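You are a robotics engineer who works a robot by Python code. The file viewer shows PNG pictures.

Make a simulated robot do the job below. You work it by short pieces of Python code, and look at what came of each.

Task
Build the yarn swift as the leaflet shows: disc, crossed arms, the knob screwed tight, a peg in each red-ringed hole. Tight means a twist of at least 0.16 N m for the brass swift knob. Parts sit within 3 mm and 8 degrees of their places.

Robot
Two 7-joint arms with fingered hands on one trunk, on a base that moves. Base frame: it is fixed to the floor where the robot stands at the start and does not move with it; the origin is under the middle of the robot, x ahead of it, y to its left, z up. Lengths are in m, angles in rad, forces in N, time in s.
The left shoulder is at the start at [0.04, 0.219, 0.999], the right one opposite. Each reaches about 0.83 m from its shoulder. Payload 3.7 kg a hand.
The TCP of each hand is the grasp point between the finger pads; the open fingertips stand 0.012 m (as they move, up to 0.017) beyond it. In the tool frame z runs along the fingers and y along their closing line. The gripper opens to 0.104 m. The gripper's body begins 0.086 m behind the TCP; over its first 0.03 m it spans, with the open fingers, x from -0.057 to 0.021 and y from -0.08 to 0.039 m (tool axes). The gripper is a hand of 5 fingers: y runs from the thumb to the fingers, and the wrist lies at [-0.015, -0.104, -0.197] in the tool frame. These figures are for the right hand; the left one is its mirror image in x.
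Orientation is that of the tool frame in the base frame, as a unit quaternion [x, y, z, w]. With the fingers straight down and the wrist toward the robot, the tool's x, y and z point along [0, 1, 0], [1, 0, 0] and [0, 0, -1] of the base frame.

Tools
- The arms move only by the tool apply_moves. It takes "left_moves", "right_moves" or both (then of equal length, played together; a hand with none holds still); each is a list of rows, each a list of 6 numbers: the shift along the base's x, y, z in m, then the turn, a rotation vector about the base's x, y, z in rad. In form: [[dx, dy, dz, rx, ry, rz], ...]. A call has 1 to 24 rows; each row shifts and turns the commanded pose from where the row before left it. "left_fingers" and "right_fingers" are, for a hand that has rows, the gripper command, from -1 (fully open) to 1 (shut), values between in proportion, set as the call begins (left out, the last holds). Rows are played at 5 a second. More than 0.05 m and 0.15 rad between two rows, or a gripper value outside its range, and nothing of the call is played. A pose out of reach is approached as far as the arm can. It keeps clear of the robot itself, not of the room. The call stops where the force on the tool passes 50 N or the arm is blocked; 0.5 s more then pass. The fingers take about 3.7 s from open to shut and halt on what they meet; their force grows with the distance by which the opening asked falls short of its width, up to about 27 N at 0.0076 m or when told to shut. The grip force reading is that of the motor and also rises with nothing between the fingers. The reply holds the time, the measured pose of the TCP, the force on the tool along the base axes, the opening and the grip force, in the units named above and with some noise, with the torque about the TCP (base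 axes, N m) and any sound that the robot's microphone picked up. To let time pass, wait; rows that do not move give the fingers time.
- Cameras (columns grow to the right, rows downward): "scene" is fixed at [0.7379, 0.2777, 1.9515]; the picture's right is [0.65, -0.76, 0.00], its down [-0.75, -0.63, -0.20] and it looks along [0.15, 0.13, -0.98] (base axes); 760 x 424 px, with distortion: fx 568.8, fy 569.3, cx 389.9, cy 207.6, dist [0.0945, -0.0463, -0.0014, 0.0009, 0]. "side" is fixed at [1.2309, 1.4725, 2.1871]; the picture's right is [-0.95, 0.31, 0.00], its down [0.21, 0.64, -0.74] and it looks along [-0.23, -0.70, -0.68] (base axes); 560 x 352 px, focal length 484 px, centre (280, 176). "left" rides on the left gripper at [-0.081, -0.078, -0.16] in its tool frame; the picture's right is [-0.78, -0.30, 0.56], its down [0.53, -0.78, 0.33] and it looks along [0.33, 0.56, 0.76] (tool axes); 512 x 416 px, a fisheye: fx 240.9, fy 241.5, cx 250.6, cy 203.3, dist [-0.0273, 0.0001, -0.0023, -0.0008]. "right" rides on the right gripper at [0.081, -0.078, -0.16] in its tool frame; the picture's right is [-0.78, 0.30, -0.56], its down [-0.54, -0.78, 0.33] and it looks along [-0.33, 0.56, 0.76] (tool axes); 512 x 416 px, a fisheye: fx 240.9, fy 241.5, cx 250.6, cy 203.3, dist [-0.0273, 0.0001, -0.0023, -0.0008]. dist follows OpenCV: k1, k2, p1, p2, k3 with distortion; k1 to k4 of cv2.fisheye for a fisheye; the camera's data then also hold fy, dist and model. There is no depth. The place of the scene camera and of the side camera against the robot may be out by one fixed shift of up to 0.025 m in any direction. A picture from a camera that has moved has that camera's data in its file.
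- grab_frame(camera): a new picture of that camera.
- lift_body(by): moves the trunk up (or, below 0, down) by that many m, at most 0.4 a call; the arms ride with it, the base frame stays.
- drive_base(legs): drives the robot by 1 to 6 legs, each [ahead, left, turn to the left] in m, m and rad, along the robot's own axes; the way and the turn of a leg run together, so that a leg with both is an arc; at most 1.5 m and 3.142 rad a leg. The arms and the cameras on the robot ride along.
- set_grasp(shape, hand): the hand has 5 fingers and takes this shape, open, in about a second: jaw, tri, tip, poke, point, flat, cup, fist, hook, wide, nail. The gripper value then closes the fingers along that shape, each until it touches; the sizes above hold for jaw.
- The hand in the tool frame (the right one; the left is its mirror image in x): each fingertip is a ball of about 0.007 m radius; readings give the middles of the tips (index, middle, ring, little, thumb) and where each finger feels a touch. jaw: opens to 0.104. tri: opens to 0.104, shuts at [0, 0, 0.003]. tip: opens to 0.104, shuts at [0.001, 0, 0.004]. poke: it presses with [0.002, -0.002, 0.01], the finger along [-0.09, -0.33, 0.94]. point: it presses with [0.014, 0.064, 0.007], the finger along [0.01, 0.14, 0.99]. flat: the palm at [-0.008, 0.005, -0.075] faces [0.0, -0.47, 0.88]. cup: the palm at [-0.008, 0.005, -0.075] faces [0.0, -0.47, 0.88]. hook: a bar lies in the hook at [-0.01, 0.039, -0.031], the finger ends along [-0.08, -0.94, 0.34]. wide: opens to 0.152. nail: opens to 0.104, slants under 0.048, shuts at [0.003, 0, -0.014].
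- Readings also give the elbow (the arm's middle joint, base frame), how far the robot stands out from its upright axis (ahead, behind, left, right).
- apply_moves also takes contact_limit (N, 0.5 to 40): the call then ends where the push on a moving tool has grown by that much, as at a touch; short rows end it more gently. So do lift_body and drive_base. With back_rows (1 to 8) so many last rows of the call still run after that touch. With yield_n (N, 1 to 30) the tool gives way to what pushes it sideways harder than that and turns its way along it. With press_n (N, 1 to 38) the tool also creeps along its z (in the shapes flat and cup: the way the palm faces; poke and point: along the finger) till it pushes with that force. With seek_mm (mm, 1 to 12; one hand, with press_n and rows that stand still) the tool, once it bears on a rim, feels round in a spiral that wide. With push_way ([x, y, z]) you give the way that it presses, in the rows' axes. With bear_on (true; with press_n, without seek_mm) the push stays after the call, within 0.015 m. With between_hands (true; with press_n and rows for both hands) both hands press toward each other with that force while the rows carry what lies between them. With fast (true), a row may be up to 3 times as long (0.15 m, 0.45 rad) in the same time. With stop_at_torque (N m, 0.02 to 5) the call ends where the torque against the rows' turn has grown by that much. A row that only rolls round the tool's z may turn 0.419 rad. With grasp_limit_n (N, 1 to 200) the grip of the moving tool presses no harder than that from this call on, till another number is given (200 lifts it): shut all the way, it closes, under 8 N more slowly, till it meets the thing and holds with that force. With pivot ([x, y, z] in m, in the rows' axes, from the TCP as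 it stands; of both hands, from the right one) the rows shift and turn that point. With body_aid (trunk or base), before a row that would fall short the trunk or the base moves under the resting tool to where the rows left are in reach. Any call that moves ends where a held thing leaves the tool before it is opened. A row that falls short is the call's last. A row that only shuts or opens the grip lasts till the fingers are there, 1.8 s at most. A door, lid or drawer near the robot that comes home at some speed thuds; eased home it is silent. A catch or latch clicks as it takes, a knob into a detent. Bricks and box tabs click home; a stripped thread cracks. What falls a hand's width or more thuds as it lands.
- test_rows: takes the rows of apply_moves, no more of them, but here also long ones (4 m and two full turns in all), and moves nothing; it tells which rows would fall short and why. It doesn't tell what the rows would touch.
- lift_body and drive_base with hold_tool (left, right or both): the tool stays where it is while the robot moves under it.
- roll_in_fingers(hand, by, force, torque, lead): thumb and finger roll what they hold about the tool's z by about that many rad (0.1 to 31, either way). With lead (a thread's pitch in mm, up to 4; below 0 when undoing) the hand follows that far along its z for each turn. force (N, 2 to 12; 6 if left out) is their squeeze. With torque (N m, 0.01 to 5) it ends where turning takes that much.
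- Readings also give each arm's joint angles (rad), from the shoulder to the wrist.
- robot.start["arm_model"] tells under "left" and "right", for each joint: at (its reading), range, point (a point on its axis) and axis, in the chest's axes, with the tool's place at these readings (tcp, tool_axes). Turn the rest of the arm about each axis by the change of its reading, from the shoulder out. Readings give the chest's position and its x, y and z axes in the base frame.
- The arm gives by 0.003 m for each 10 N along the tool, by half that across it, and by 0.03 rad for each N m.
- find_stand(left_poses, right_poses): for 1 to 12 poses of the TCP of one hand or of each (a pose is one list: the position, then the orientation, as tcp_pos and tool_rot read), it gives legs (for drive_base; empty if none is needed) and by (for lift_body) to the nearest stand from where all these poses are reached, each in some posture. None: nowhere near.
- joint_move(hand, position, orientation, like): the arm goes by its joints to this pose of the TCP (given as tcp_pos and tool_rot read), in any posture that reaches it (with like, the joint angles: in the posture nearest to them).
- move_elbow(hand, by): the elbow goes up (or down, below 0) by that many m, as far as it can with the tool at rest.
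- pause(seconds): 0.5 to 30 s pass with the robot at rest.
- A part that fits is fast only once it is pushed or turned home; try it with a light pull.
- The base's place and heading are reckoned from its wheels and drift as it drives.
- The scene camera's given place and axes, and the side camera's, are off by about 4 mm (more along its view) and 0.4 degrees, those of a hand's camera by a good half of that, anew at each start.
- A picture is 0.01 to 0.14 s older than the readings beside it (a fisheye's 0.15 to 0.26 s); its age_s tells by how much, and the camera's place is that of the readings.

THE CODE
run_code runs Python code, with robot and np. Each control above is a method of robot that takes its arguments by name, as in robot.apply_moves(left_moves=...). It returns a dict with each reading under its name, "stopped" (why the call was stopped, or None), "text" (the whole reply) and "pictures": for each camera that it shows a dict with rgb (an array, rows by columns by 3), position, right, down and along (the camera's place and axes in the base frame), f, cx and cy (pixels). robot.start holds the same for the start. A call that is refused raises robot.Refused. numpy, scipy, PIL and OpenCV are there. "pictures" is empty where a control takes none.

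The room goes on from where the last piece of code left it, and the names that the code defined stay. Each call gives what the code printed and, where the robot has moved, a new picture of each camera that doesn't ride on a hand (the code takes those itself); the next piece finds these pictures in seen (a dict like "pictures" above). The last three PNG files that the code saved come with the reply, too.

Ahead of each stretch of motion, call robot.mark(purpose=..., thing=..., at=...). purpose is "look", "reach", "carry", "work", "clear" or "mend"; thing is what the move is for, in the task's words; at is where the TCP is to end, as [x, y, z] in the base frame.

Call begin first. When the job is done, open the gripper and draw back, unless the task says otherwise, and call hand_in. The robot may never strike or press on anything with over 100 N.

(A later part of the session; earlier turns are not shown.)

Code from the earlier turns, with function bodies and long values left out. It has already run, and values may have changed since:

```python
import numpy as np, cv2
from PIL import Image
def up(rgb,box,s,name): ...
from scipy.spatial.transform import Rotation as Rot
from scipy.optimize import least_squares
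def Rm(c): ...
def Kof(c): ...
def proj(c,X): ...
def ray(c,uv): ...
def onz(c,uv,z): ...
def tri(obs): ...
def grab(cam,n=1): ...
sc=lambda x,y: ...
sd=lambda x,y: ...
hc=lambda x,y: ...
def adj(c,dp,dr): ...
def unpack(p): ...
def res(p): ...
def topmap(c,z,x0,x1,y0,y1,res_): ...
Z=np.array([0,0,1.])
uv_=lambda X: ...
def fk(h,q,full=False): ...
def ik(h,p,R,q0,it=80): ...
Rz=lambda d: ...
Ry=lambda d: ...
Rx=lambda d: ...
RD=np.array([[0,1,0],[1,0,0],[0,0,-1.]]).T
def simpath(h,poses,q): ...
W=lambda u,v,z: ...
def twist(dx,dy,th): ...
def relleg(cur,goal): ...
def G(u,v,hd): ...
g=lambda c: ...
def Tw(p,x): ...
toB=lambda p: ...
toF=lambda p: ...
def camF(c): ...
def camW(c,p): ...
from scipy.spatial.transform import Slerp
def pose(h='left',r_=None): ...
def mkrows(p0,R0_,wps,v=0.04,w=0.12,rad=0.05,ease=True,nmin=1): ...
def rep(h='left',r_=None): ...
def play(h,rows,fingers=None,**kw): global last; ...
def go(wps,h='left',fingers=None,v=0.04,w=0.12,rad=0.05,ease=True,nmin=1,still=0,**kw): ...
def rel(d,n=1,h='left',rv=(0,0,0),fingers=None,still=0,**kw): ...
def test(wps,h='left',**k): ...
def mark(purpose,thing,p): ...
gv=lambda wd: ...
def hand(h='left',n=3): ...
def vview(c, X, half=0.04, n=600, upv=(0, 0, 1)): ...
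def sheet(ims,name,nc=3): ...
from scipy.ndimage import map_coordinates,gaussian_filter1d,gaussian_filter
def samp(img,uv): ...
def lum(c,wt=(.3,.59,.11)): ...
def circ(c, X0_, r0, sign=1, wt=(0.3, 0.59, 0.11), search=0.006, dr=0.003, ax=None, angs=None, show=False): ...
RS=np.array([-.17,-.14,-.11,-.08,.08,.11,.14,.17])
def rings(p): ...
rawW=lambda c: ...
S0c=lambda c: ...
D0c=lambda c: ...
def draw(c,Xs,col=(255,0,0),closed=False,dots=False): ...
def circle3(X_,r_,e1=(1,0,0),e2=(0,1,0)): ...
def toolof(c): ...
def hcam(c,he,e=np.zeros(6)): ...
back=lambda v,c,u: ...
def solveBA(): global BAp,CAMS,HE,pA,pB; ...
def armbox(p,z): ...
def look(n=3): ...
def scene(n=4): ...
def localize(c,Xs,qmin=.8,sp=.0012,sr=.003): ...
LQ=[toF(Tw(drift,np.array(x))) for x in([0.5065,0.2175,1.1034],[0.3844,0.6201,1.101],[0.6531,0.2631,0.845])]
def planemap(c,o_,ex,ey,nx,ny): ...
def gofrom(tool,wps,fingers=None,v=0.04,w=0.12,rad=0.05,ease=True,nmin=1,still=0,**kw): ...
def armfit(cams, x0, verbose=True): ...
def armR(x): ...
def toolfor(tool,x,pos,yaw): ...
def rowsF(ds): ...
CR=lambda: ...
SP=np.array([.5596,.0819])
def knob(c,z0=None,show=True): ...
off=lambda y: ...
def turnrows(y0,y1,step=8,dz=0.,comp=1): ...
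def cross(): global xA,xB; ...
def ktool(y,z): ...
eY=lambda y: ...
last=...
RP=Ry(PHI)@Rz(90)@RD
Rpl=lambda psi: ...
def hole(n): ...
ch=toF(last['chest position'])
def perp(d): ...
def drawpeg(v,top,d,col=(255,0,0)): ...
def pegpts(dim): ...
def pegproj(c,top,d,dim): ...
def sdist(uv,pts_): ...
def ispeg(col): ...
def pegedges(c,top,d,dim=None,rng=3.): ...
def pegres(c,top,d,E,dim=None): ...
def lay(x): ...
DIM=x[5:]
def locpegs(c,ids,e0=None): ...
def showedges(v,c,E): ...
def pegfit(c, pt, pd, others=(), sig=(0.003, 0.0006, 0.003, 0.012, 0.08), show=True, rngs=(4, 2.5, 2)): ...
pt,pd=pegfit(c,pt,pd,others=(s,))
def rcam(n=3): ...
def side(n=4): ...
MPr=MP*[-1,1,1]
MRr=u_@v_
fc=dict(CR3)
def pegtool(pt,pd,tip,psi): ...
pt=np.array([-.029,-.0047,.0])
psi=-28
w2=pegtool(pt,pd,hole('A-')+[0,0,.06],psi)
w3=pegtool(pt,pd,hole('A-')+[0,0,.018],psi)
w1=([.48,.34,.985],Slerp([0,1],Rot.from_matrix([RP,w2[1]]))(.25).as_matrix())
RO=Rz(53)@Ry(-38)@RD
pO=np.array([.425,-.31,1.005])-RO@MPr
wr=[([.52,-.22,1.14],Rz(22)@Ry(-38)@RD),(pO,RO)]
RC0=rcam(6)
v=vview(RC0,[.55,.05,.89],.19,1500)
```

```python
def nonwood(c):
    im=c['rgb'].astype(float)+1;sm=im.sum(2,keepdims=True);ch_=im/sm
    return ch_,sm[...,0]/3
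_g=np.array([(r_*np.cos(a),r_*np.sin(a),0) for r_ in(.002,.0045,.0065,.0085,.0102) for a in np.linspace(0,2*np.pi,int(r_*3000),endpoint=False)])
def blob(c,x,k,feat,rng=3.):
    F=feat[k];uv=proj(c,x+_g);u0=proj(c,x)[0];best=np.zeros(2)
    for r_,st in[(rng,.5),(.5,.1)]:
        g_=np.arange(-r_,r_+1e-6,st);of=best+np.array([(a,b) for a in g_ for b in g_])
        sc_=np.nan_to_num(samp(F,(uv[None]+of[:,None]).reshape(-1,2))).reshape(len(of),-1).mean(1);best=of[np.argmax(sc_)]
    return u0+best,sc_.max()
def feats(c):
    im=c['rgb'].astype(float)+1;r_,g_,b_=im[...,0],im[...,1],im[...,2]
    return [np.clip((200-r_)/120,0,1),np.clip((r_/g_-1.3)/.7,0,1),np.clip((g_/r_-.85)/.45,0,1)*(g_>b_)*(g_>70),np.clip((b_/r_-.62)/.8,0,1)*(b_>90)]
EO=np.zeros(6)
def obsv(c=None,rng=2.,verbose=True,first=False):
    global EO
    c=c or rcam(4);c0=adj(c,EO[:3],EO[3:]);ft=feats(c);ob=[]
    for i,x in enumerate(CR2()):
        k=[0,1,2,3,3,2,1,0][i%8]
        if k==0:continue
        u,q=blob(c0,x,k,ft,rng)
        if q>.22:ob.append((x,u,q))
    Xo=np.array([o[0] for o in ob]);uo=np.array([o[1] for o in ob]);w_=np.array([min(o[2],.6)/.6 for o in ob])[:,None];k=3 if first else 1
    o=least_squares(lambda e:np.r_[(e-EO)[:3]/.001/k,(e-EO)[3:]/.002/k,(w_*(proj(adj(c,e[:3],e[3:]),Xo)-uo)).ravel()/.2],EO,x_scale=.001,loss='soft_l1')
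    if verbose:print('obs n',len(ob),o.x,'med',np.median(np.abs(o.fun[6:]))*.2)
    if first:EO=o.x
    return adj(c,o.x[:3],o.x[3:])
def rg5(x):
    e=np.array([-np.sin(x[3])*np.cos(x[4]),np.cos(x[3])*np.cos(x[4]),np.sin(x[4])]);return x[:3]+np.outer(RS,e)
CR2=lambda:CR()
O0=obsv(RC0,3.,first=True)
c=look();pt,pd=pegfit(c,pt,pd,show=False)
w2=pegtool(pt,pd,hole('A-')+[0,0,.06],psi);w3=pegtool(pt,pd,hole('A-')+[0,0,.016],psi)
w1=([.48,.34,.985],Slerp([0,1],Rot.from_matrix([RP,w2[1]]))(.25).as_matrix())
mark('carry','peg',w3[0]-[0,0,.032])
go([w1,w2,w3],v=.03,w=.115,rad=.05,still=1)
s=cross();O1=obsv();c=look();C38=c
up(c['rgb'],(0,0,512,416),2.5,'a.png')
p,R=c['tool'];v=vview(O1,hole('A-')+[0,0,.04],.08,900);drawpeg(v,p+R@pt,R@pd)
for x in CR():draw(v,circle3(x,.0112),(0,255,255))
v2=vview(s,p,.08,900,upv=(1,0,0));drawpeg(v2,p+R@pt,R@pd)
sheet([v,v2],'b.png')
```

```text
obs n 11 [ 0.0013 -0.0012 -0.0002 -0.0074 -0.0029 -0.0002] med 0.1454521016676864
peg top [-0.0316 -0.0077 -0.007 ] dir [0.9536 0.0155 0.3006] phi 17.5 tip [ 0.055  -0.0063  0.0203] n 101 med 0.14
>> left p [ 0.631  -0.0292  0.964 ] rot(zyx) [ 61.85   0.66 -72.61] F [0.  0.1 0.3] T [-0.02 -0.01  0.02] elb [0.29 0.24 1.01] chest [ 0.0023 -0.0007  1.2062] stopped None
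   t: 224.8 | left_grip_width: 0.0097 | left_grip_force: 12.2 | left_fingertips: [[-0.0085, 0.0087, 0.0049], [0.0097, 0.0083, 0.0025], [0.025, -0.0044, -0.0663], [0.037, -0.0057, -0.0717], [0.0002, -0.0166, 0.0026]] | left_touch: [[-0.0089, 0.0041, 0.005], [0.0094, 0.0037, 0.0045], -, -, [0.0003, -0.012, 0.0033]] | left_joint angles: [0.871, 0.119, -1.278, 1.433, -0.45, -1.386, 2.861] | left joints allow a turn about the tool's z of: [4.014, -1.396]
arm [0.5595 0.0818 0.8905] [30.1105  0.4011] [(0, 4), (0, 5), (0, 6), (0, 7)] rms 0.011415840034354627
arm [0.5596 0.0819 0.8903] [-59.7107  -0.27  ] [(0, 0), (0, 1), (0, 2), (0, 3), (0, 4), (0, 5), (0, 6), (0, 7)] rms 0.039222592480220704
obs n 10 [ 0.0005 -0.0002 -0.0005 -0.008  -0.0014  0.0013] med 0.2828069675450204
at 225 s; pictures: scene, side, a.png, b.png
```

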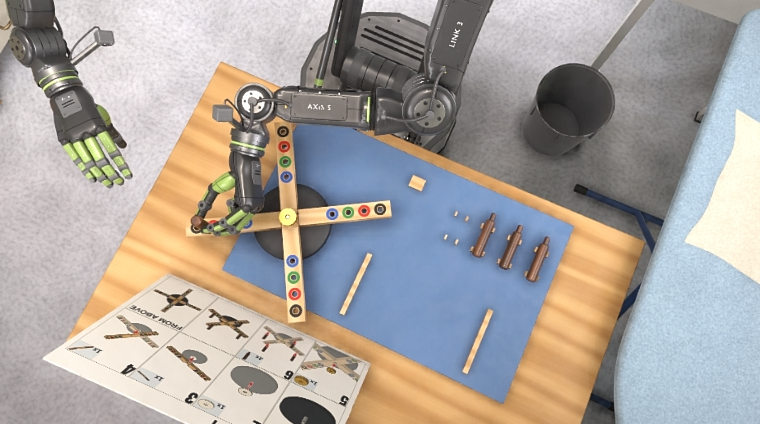

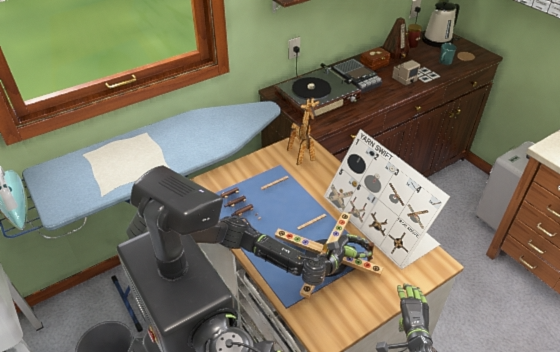

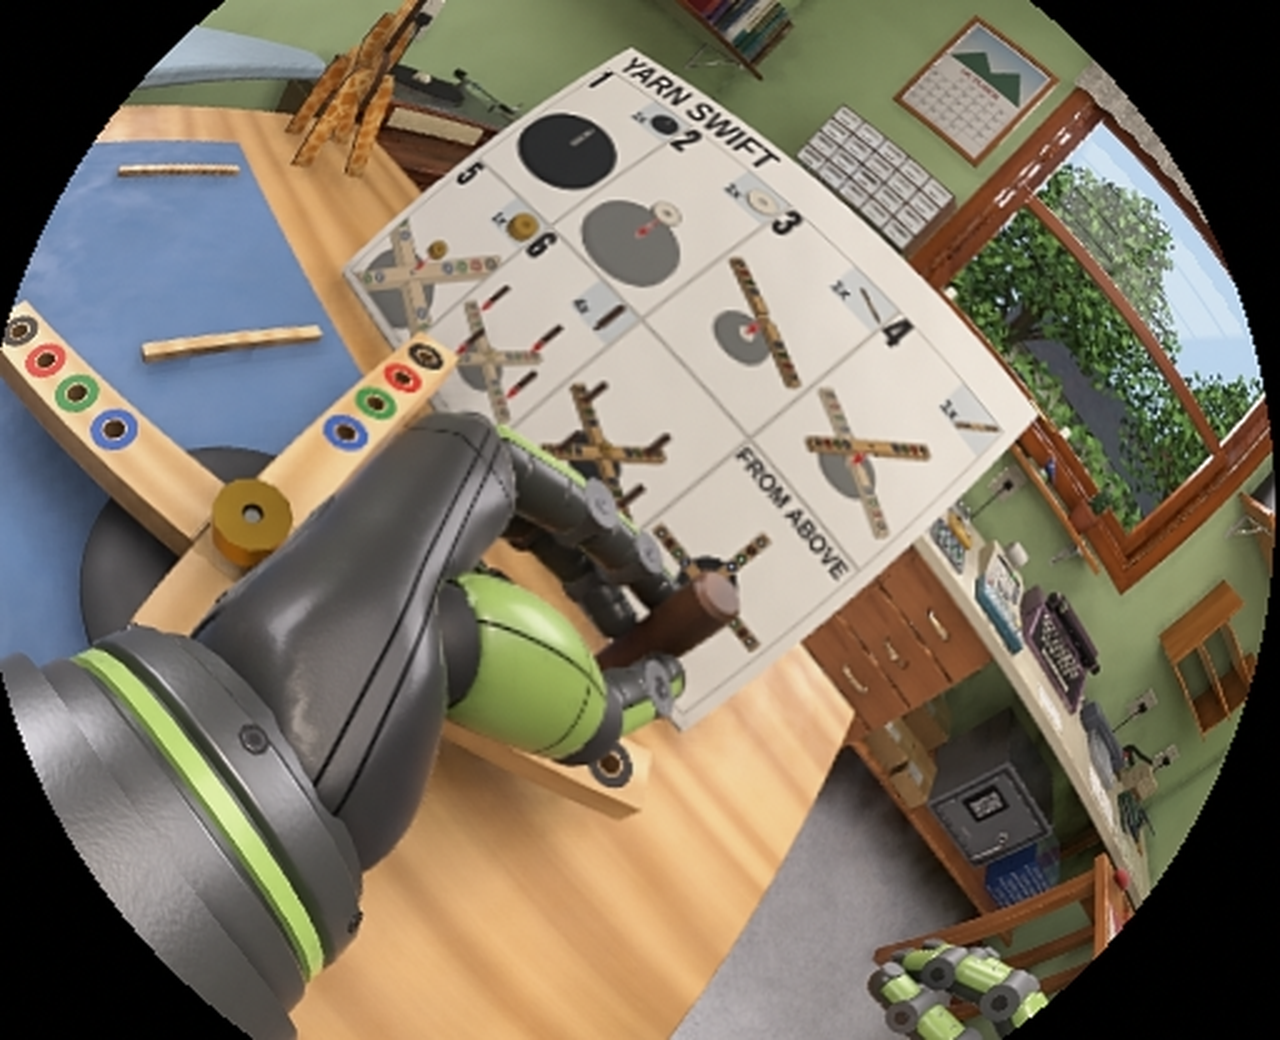

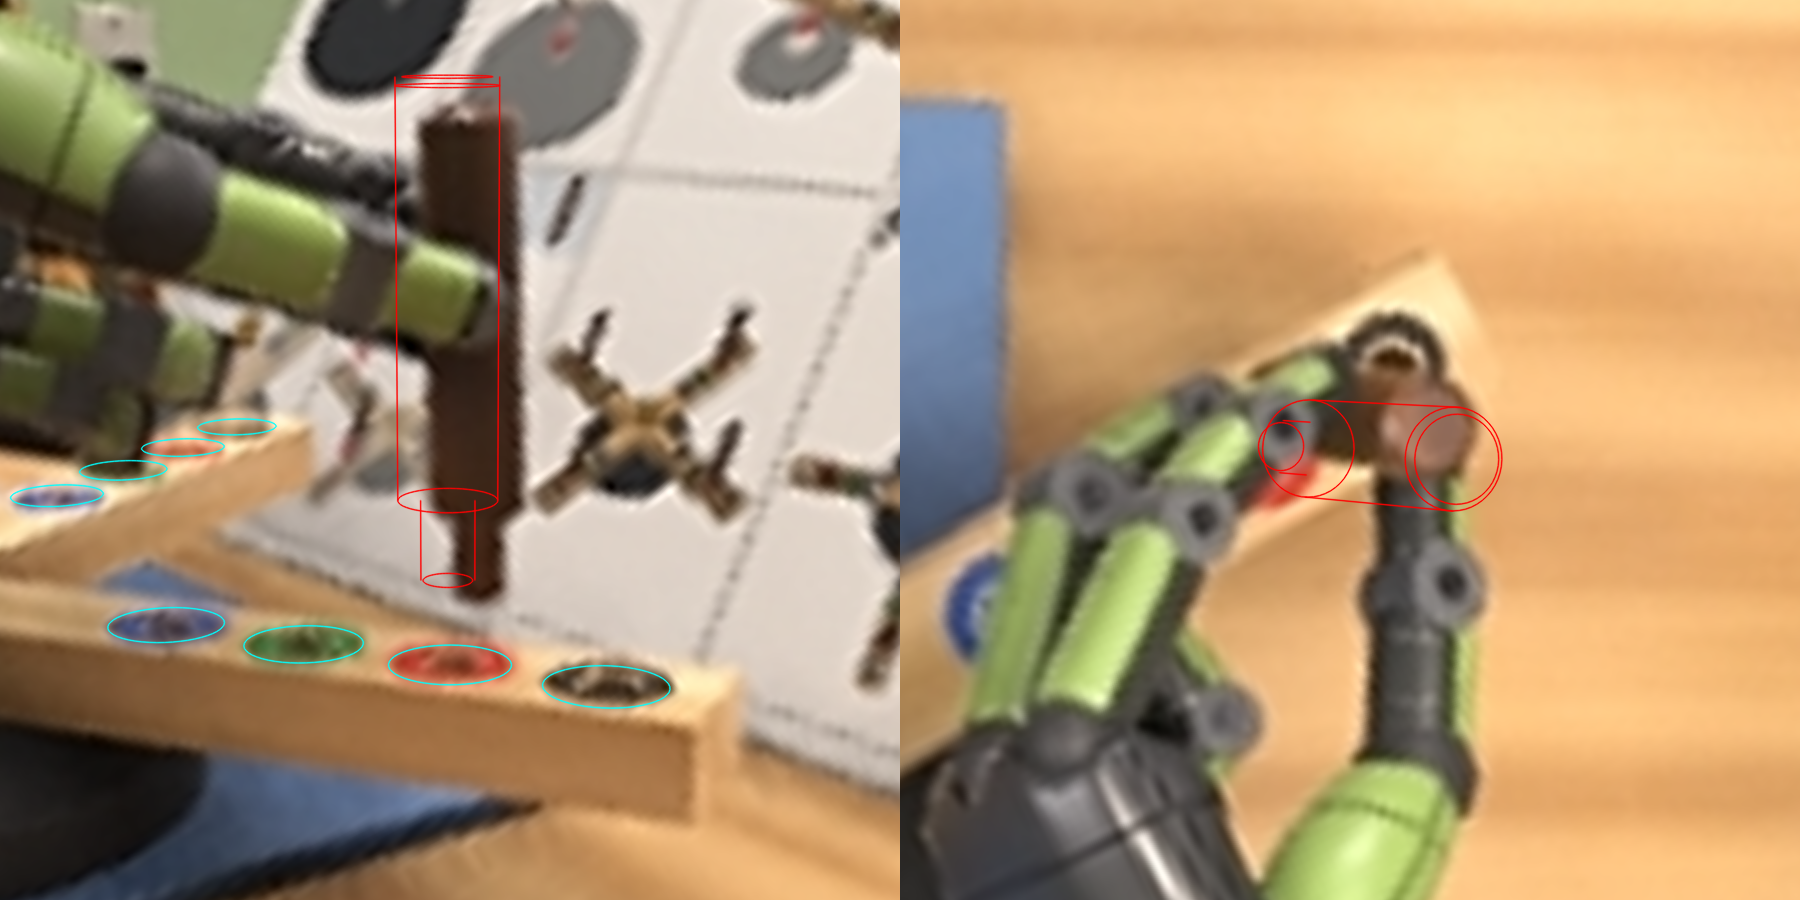

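```python
def pegW(cams,top,d,rngs=(4,2.5,2),show=True,extra=()):
    e1,e2=perp(d);g0=top+.045*d
    def un(y):
        dd=d+y[3]*e1+y[4]*e2;dd/=np.linalg.norm(dd);return g0+y[:3]-.045*dd,dd
    y=np.zeros(5+len(cams));sig=np.r_[[.01]*3,.1,.1,[.5]*len(cams)]
    for rng in rngs:
        t,dd=un(y);EE=[pegedges(cc,t,dd,rng=rng) for cc in cams]
        def rs(y):
            t,dd=un(y);return np.r_[.3*y/sig,np.concatenate([pegres(cc,t,dd,E)-b for cc,E,b in zip(cams,EE,y[5:])])*.5]
        o=least_squares(rs,y,x_scale=sig,loss='cauchy',f_scale=.25);y=o.x
    t,dd=un(y);print('peg top',t,'dir',dd,'tip',t+DIM[3]*dd,'bias',y[5:],'n',[sum(len(e) for e in E) for E in EE],'med',round(np.median(np.abs(o.fun[len(y):]))*2,2))
    if show:
        ims=[]
        for cc,E in list(zip(cams,EE))+[(e,[]) for e in extra]:
            v=vview(cc,t+.05*dd,.065,640,upv=(0,0,1) if cc['position'][2]<1.5 else (1,0,0));drawpeg(v,t,dd);showedges(v,cc,E)
            for x in CR():draw(v,circle3(x,.0112),(0,255,255))
            ims.append(v)
        sheet(ims,'b.png')
    return t,dd
C38=localize(C38,CR());c=C38;p,R=c['tool'];print(p)
tw,dw_=pegW([c,O1],p+R@(pt+[.003,.003,.006]),R@pd,extra=[s]);pt,pd=(tw-p)@R,dw_@R;print(pt,pd,hole('A-'))
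```

```text
loc n 7 e [-0.0014  0.001  -0.0012 -0.0003  0.003   0.0011] rms 0.045546710435861185
[ 0.6303 -0.0284  0.962 ]
peg top [ 0.6354 -0.0361  0.991 ] dir [ 0.0409  0.0037 -0.9992] tip [ 0.6391 -0.0358  0.9003] bias [0.4747 0.0221] n [54, 115] med 0.13
[-0.0301 -0.0048 -0.0009] [0.9418 0.0368 0.3342] [ 0.6298 -0.0393  0.8905]
at 225 s; pictures: b.png
```

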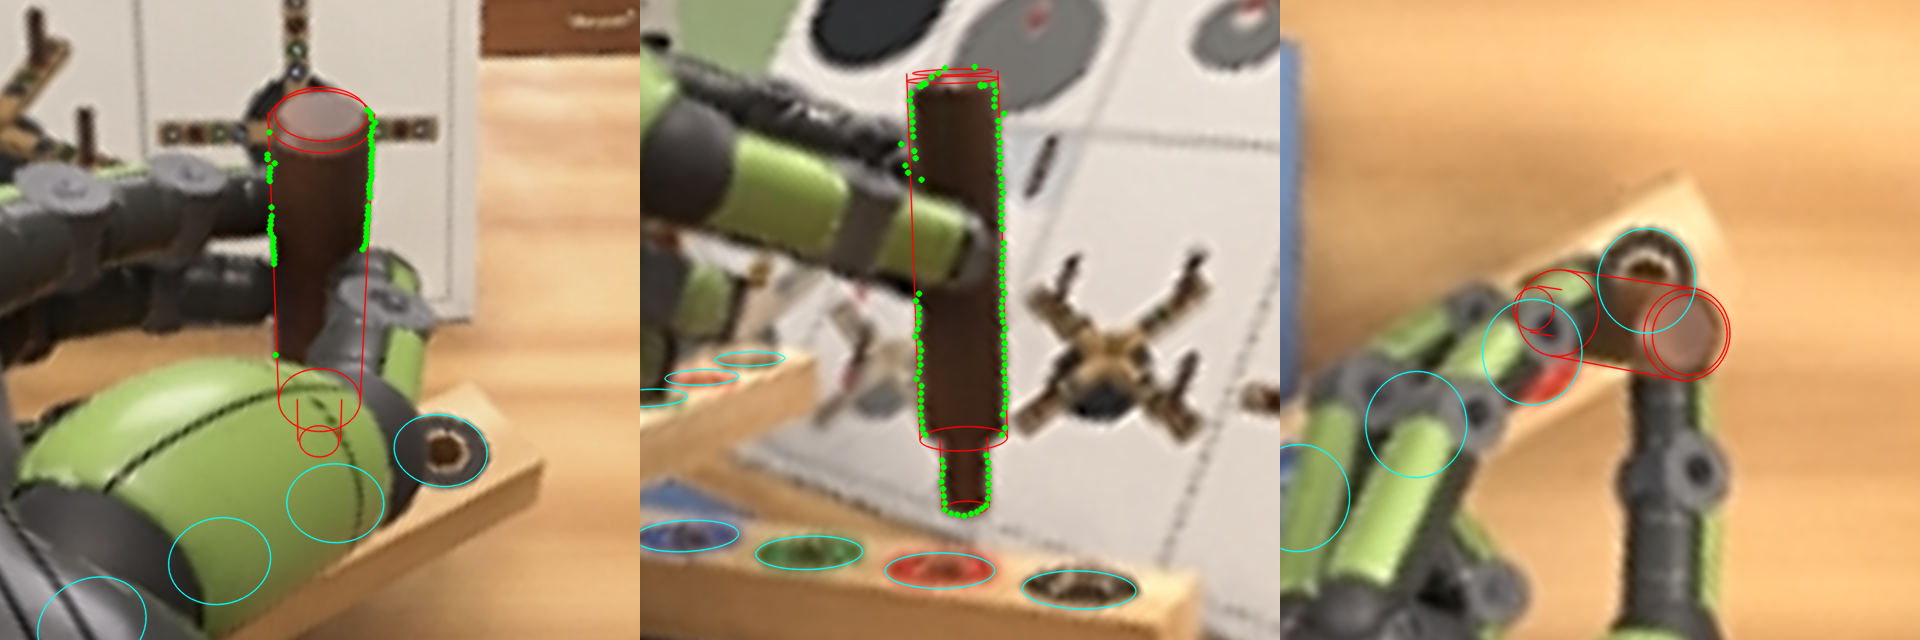

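```python
def pegmove(tool,tw,dw_,tip,dyaw=0,axis=None):
    p,R=tool;axis=-Z if axis is None else axis;ax=np.cross(dw_,axis);dR=Rz(dyaw)@Rot.from_rotvec(ax/max(np.linalg.norm(ax),1e-9)*np.arcsin(np.linalg.norm(ax))).as_matrix()
    return np.array(tip)+dR@(p-(tw+DIM[3]*dw_)),dR@R
def measure(show=True):
    global c,s,O,tw,dw_,pt,pd
    s=cross();O=obsv();c=localize(look(),CR());p,R=c['tool']
    tw,dw_=pegW([c,O],p+R@pt,R@pd,extra=[s],show=show);pt,pd=(tw-p)@R,dw_@R;print('in hand',pt,pd,'tool',p)
gofrom(C38['tool'],[pegmove(C38['tool'],tw,dw_,hole('A-')+[0,0,.004],-3)],v=.006,w=.03,still=1)
measure();print(hole('A-'))
```

```text
>> left p [ 0.6245 -0.0317  0.9589] rot(zyx) [ 59.12   1.64 -70.77] F [0.6 0.1 0.6] T [0.   0.03 0.  ] elb [0.28 0.25 1.01] chest [ 0.0022 -0.0006  1.2062] stopped None
   t: 226.1 | left_grip_width: 0.0097 | left_grip_force: 12.3 | left_fingertips: [[-0.0085, 0.0087, 0.0049], [0.0097, 0.0083, 0.0025], [0.025, -0.0044, -0.0663], [0.037, -0.0057, -0.0717], [0.0002, -0.0166, 0.0026]] | left_touch: [[-0.009, 0.0039, 0.005], [0.0084, 0.0038, 0.0051], -, -, [-0.0001, -0.012, 0.0044]] | left_joint angles: [0.864, 0.147, -1.272, 1.485, -0.405, -1.365, 2.815] | left joints allow a turn about the tool's z of: [4.014, -1.571]
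arm [0.5595 0.0818 0.8902] [30.0769  0.5783] [(0, 4), (0, 5), (0, 6), (0, 7)] rms 0.010342976878168974
arm [0.5596 0.0819 0.8903] [-59.7097  -0.2638] [(0, 0), (0, 1), (0, 2), (0, 3), (0, 4), (0, 5), (0, 6), (0, 7)] rms 0.038171655324596696
obs n 10 [ 0.0011 -0.0006 -0.0008 -0.0075 -0.0011  0.0035] med 0.2914687876696074
loc n 7 e [-0.0013  0.0017 -0.0001  0.0005  0.002   0.0008] rms 0.040757534192254724
peg top [ 0.6288 -0.0385  0.9875] dir [ 0.0065  0.0092 -0.9999] tip [ 0.6293 -0.0377  0.8967] bias [0.5214 0.0152] n [65, 113] med 0.13
in hand [-0.0297 -0.0048 -0.0008] [0.9418 0.0393 0.3338] tool [ 0.623  -0.0304  0.9591]
[ 0.6296 -0.0394  0.8902]
at 226 s; pictures: scene, side, b.png
```

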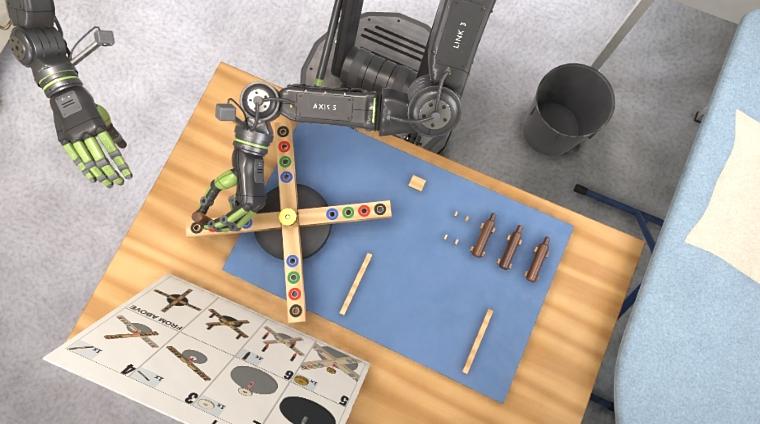

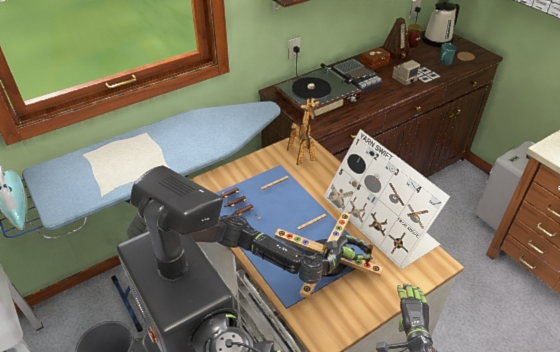

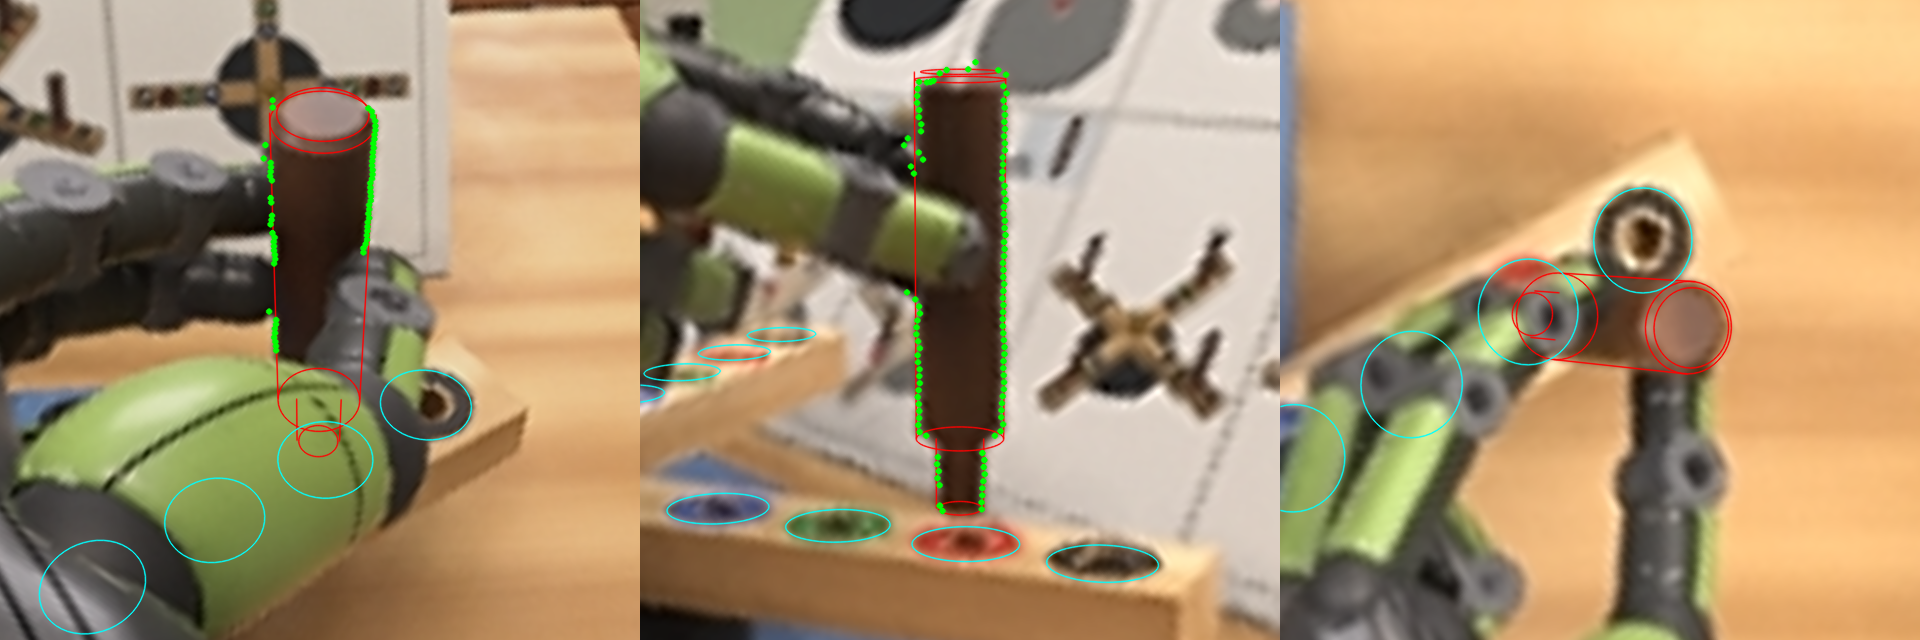

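```python
xA=np.array([.5595,.0818,.8905,np.radians(30.13),0]);xB=np.array([.5596,.0819,.8903,np.radians(-59.71),0])
def crossfit(cams,verbose=True):
    # whole cross: centre (3), yaw A, yaw B, pitch A, pitch B
    global xA,xB
    x=np.r_[xA[:3],xA[3],xB[3],xA[4],xB[4]];x0=x.copy();rg=lambda y:np.r_[rg5(np.r_[y[:3],y[3],y[5]]),rg5(np.r_[y[:3],y[4],y[6]])]
    for it in range(2):
        ob=[]
        for ci,cc in enumerate(cams):
            for i,X_ in enumerate(rg(x)):
                f=circ(cc,X_,.0112,search=.009 if it==0 else .003)
                if f and f['q']>.75 and abs(f['r']-.0112)<.0007:ob.append((ci,i,f['uv']))
        o=least_squares(lambda y:np.r_[np.concatenate([proj(cams[ci],rg(y)[i])[0]-u for ci,i,u in ob])/.08,(y-x0)/[.01,.01,.003,.2,.2,.05,.05],(y[3]-y[4]-np.radians(89.85))/.01],x,x_scale=.001,loss='soft_l1',f_scale=2);x=o.x
    xA=np.r_[x[:3],x[3],x[5]];xB=np.r_[x[:3],x[4],x[6]]
    if verbose:print('cross',x[:3],'yaw',np.degrees(x[3:5]),'pitch',np.degrees(x[5:]),'n',len(ob))
def cross():
    s=scene();crossfit([s]);return s
CR=lambda:np.r_[rg5(xA),rg5(xB)]
def hole(n):return rg5(xA if n[0]=='A' else xB)[6 if n[1]=='+' else 1]
play('left',rowsF([[.0002,-.00075,-.0015]]*2+[[0,0,-.0015]]*7),contact_limit=3)
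measure();print(hole('A-'))
```

```text
>> left p [ 0.623  -0.0341  0.9448] rot(zyx) [ 59.12   1.64 -70.77] F [-0.3 -1.   0.2] T [-0.01 -0.04 -0.01] elb [0.28 0.25 1.  ] chest [ 0.0022 -0.0007  1.2062] stopped None
   t: 228.3 | left_grip_width: 0.01 | left_grip_force: 12.1 | left_fingertips: [[-0.0078, 0.0093, 0.0042], [0.0096, 0.0079, 0.0039], [0.025, -0.0044, -0.0663], [0.037, -0.0057, -0.0717], [0.0009, -0.0192, 0.0028]] | left_touch: [[-0.0087, 0.0043, 0.004], [0.0087, 0.004, 0.0054], -, -, [0.0004, -0.0126, 0.004]] | left_joint angles: [0.845, 0.138, -1.278, 1.449, -0.431, -1.339, 2.84] | left joints allow a turn about the tool's z of: [4.014, -1.571]
cross [0.56   0.0811 0.8913] yaw [ 30.3526 -59.5225] pitch [ 5.1638 -0.2942] n 12
obs n 8 [ 0.0013 -0.0022 -0.0018  0.002   0.0195 -0.0008] med 0.11511256287765437
loc n 6 e [-0.0002  0.0015  0.0004  0.0056  0.0178 -0.003 ] rms 0.14385665702663328
peg top [ 0.6301 -0.0399  0.971 ] dir [ 0.0014  0.0033 -1.    ] tip [ 0.6303 -0.0396  0.8801] bias [0.6998 0.0222] n [77, 105] med 0.14
in hand [-0.028  -0.0045  0.0002] [0.9371 0.0357 0.3473] tool [ 0.6236 -0.0316  0.9446]
[ 0.6304 -0.0393  0.8787]
at 228 s; pictures: scene, side, b.png
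```

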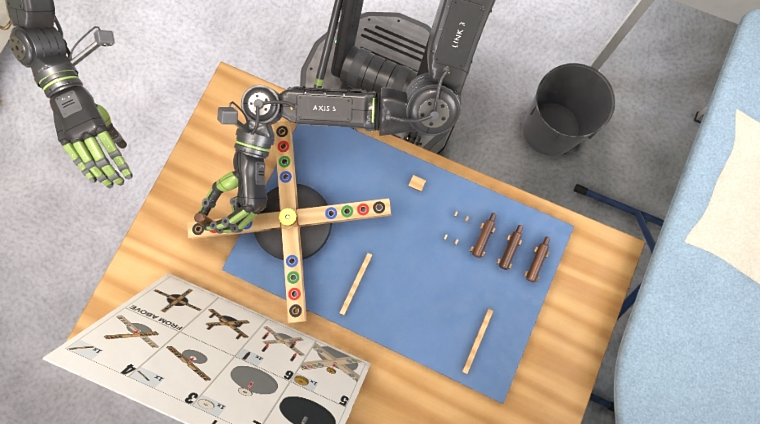

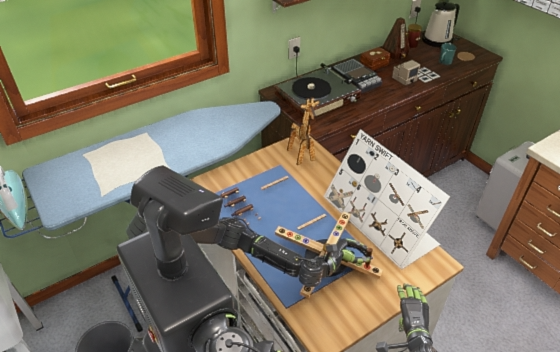

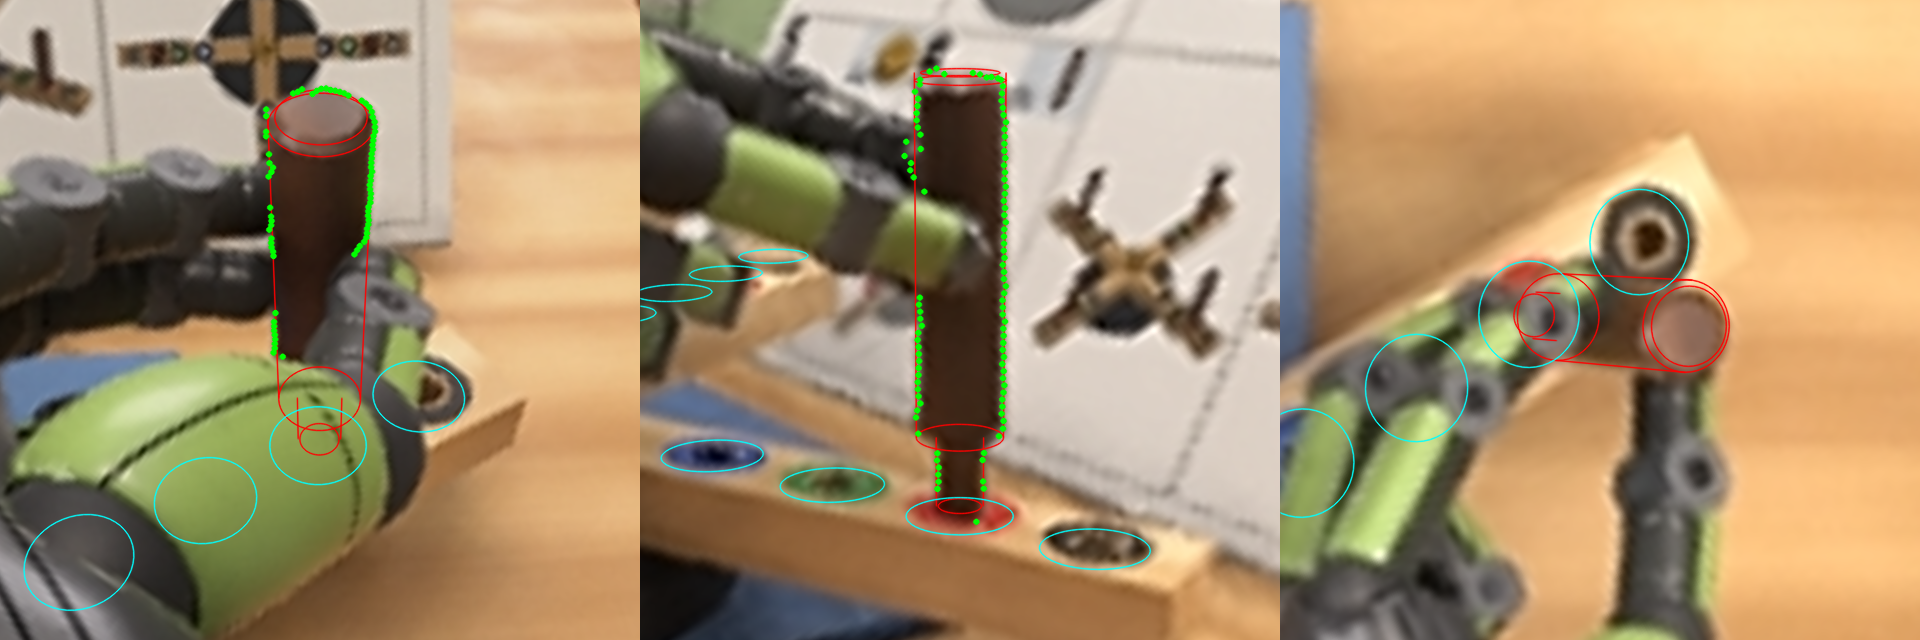

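```python
Ln=np.cross(LQ[1]-LQ[0],LQ[2]-LQ[0]);Ln/=np.linalg.norm(Ln)
def staticX(c,uv):
    d=np.atleast_2d(ray(c,uv));o_=c['position'];t=((LQ[0]-o_)@Ln)/(d@Ln);X1=o_+d*t[:,None]
    ab=np.linalg.lstsq(np.array([LQ[1]-LQ[0],LQ[2]-LQ[0]]).T,(X1-LQ[0]).T,rcond=None)[0].T;m1=(t>0)&(ab>.02).all(1)&(ab<.98).all(1)
    t2=(.846-o_[2])/d[:,2];X2=o_+d*t2[:,None];m2=(t2>0)&(X2[:,0]>.31)&(X2[:,0]<.93)&(X2[:,1]>-.21)&(X2[:,1]<.7)
    return np.where(m1[:,None],X1,X2),m1|m2
HM={'left':np.array([(0,640),(190,610),(410,400),(500,400),(620,460),(760,580),(740,700),(610,810),(470,740),(380,900),(330,1040),(0,1040)])/2.5,
    'right':np.array([(1280,600),(1060,590),(850,385),(740,385),(610,450),(620,620),(500,780),(520,830),(800,720),(960,1040),(1280,1040)])/2.5}
def smask(c,h):
    m=np.zeros(c['rgb'].shape[:2],np.uint8);cv2.circle(m,(251,203),240,255,-1);cv2.fillPoly(m,[HM[h].astype(np.int32)],0)
    for x in(xA,xB):
        e=rg5(x)[-1]-x[:3]
        for t in np.linspace(-1.1,1.1,40):
            X_=x[:3]+t*e-[0,0,.008];u=proj(c,X_)[0];cv2.circle(m,(int(u[0]),int(u[1])),int(7+.028*241/np.linalg.norm(X_-c['position'])),0,-1)
    return m
def track(ref,c,h,mk,e0,sig):
    e=e0.copy();g0=cv2.cvtColor(ref['rgb'],cv2.COLOR_RGB2GRAY);g1=cv2.cvtColor(c['rgb'],cv2.COLOR_RGB2GRAY)
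    u0=cv2.goodFeaturesToTrack(g0,150,.02,6,mask=smask(ref,h)).reshape(-1,2);X_,m=staticX(ref,u0);u0,X_=u0[m],X_[m]
    gg=np.array([(a,b) for b in range(-5,6) for a in range(-5,6)],float);f0=gaussian_filter(g0.astype(float),.7);f1=gaussian_filter(g1.astype(float),.7)
    cc=mk(e);m1=smask(cc,h);ob=[]
    for u,x in zip(u0,X_):
        Xp,mm=staticX(ref,u+gg);up_=proj(cc,Xp);uc=up_[60]
        if not mm.all() or not(0<=uc[0]<511 and 0<=uc[1]<415) or not m1[int(uc[1]),int(uc[0])]:continue
        a=samp(f0,u+gg);a=a-a.mean();a/=np.linalg.norm(a)+1e-9;best=np.zeros(2)
        for r_,st in[(4,1.),(1,.25),(.25,.0625)]:
            g_=np.arange(-r_,r_+1e-6,st);of=best+np.array([(i,j) for i in g_ for j in g_]);b=np.nan_to_num(samp(f1,(up_[None]+of[:,None]).reshape(-1,2))).reshape(len(of),-1)
            b=b-b.mean(1,keepdims=True);n_=b@a/(np.linalg.norm(b,axis=1)+1e-9);best=of[np.argmax(n_)]
        if n_.max()>.93:ob.append((x,uc+best))
    Xo=np.array([o[0] for o in ob]);uo=np.array([o[1] for o in ob])
    o=least_squares(lambda y:np.r_[(y-e0)/sig,(proj(mk(y),Xo)-uo).ravel()/.2],e0,x_scale=.001,loss='cauchy')
    print('track',h,len(ob),o.x,'med',round(np.median(np.abs(o.fun[6:]))*.2,2));return mk(o.x)
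def obsv2():
    c=rcam(4);return track(O0,c,'right',lambda e:adj(c,e[:3],e[3:]),EO,np.r_[[.0012]*3,[.003]*3])
def look2(ref):
    c=look();p0,R0_=toolof(ref['raw']);e0=np.r_[ref['tool'][0]-p0,Rot.from_matrix(ref['tool'][1]@R0_.T).as_rotvec()]
    return track(ref,c,'left',lambda e:hcam(c['raw'],HE,e),e0,np.r_[[.001]*3,[.003]*3])
def crossfit3(s,c,O):
    global xA,xB
    x=np.r_[xA,xB];x0=x.copy();rg=lambda y:np.r_[rg5(y[:5]),rg5(y[5:])];ft=feats(O)
    for it in range(3):
        ob=[]
        for cc,sg in((s,.08),(c,.2)):
            if cc is None:continue
            for i,X_ in enumerate(rg(x)):
                f=circ(cc,X_,.0112,search=.009 if it==0 else .003)
                if f and f['q']>.75 and abs(f['r']-.0112)<.0007:ob.append((cc,i,f['uv'],sg))
        if it>0:
            for i,X_ in enumerate(rg(x)):
                k=[0,1,2,3,3,2,1,0][i%8]
                if k>=2:
                    u,q=blob(O,X_,k,ft,2.)
                    if q>.3:ob.append((O,i,u,.25))
        o=least_squares(lambda y:np.r_[np.concatenate([(proj(cc,rg(y)[i])[0]-u)/sg for cc,i,u,sg in ob]),(y-x0)/([.01,.01,.005,.2,.1]*2),(y[:3]-y[5:8])/.0006],x,x_scale=.001,loss='cauchy',f_scale=2);x=o.x
    xA,xB=x[:5],x[5:];print('A',xA[:3],np.degrees(xA[3:]),'B',xB[:3],np.degrees(xB[3:]),'n',len(ob))
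def normal():
    a=rg5(xA)[-1]-xA[:3];b=rg5(xB)[-1]-xB[:3];n=np.cross(b,a);return n/np.linalg.norm(n)
def measure2(n,ref,show=True):
    global c,s,O,tw,dw_,pt,pd
    s=scene();O=obsv2();c=look2(ref);crossfit3(s,c,O);p,R=c['tool']
    tw,dw_=pegW([c,O],p+R@pt,R@pd,extra=[s],show=show);pt,pd=(tw-p)@R,dw_@R;print('in hand',pt,pd,'tool',p)
    N=normal();h_=hole(n);dep=(h_-(tw+DIM[3]*dw_))@N;at=tw+dw_*min(DIM[3],((h_-tw)@N)/(dw_@N));er=at-h_;er-=N*(er@N)
    print('hole',h_,'normal',N,'depth mm',round(dep*1e3,1),'lateral mm',np.round(er*1e3,1),'angle',round(np.degrees(np.arccos(-dw_@N)),1))
measure2('A-',C38)
v=vview(O,[.58,.02,.885],.14,1500);Image.fromarray(v['rgb'][300:1100]).save('a.png')
```

```text
track right 38 [-0.0003 -0.0008 -0.0004 -0.0059  0.0003 -0.0003] med 0.03
track left 47 [-0.0003  0.002   0.0009  0.0013  0.0029  0.0003] med 0.03
A [0.5601 0.0807 0.8918] [30.5353  3.8067] B [0.56   0.0811 0.8915] [-59.4907  -0.1245] n 24
peg top [ 0.6284 -0.0393  0.9727] dir [ 0.0288  0.004  -0.9996] tip [ 0.631  -0.0389  0.8819] bias [0.485 0.046] n [80, 104] med 0.14
in hand [-0.0287 -0.0052 -0.0011] [0.9338 0.0464 0.3547] tool [ 0.6234 -0.0311  0.9451]
hole [ 0.6311 -0.0396  0.8825] normal [ 0.0356 -0.0561  0.9978] depth mm 0.6 lateral mm [-0.   0.7  0. ] angle 4.7
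at 228 s; pictures: b.png, a.png
```

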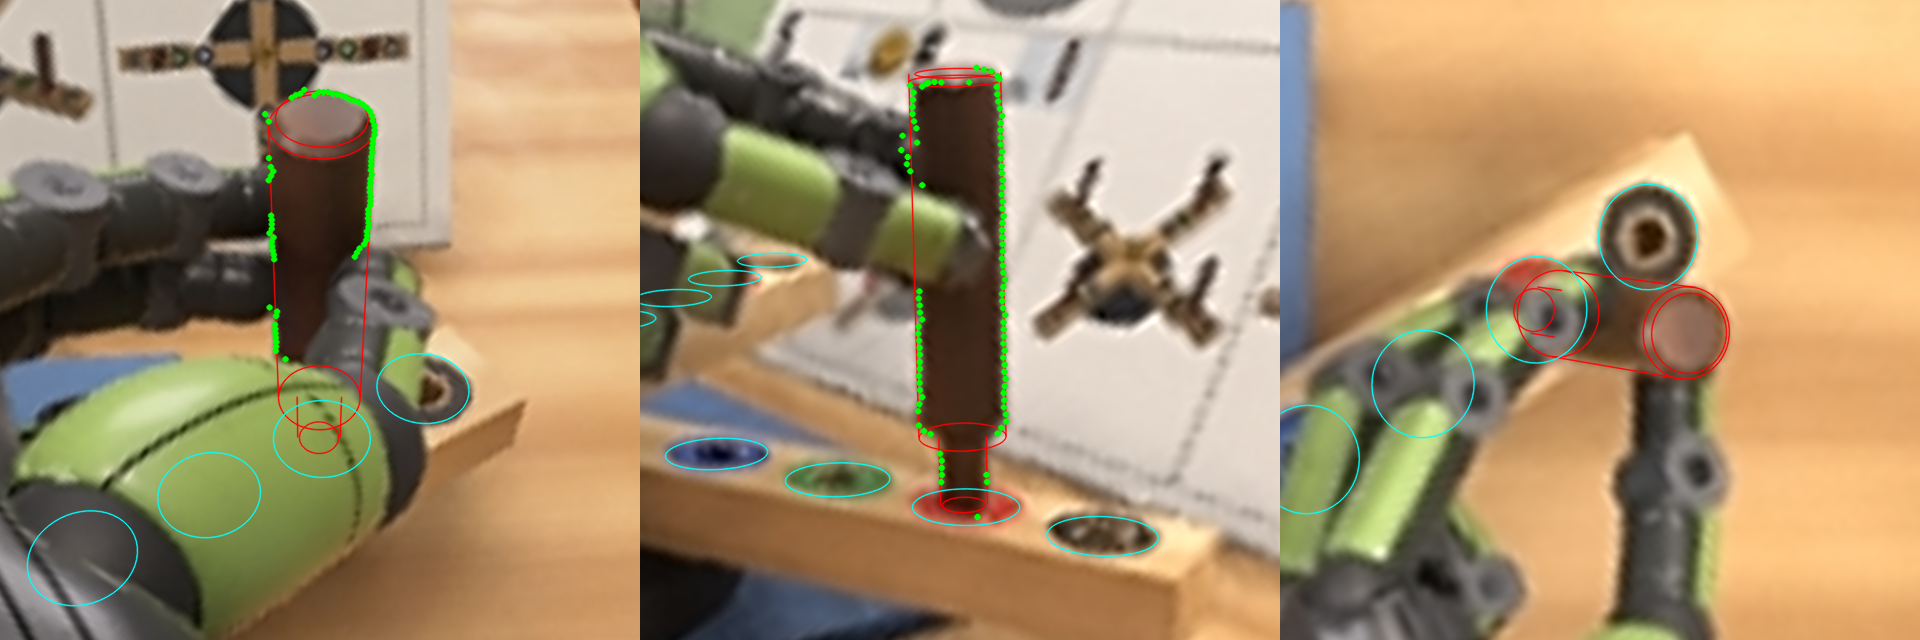

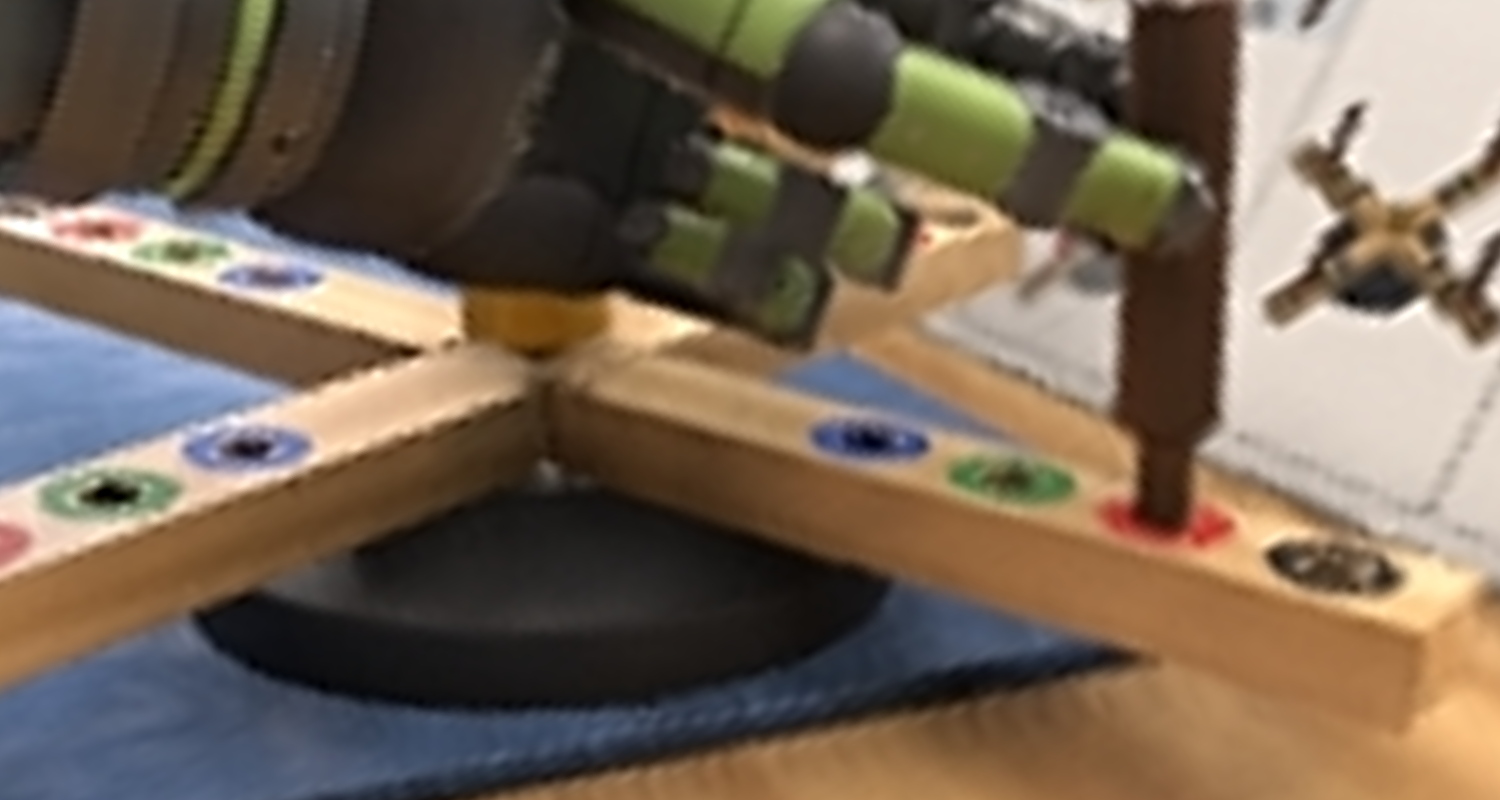

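```python
N=normal();tip=tw+DIM[3]*dw_
g1=pegmove(c['tool'],tw,dw_,tip+[0,-.0005,0]-.001*N,axis=-N)
mark('work','peg',g1[0]-.016*N)
rows=mkrows(*c['tool'],[g1],v=.003,w=.025,ease=False)+rowsF([-.0015*N]*5)
play('left',rows,contact_limit=6)
measure2('A-',C38)
v=vview(O,[.58,.02,.885],.14,1500);Image.fromarray(v['rgb'][300:1100]).save('a.png')
```

```text
>> left p [ 0.6271 -0.0377  0.9369] rot(zyx) [ 59.13   1.3  -65.86] F [ 0.1 -0.1 -0.6] T [0.01 0.04 0.  ] elb [0.29 0.24 1.01] chest [ 0.0021 -0.0004  1.2051] stopped None
   t: 230.6 | left_grip_width: 0.009 | left_grip_force: 11.8 | left_fingertips: [[-0.0078, 0.0093, 0.0042], [0.0093, 0.0077, 0.0042], [0.025, -0.0044, -0.0663], [0.037, -0.0057, -0.0717], [0.0009, -0.0192, 0.0028]] | left_touch: [[-0.0087, 0.0041, 0.0037], [0.0089, 0.0043, 0.0054], -, -, [0.0, -0.0137, 0.0037]] | left_joint angles: [0.876, 0.117, -1.279, 1.417, -0.346, -1.36, 2.765] | left joints allow a turn about the tool's z of: [4.014, -1.396]
track right 39 [-0.0004 -0.0007 -0.0004 -0.0059  0.0003 -0.0004] med 0.03
track left 48 [-0.0005  0.0028 -0.0003  0.0035  0.002   0.0004] med 0.04
A [0.5597 0.0813 0.8907] [31.5398  0.8293] B [0.5596 0.0812 0.8905] [-58.4471  -0.0492] n 25
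peg top [ 0.6334 -0.044   0.9635] dir [-0.02    0.0592 -0.998 ] tip [ 0.6316 -0.0386  0.8728] bias [0.4296 0.1033] n [56, 95] med 0.11
in hand [-0.0285 -0.0057 -0.0014] [0.9278 0.0608 0.3682] tool [ 0.6271 -0.0342  0.9368]
hole [ 0.633  -0.038   0.8887] normal [ 0.0083 -0.0119  0.9999] depth mm 15.8 lateral mm [-1.  -1.5 -0. ] angle 2.8
at 231 s; pictures: scene, side, b.png, a.png
```

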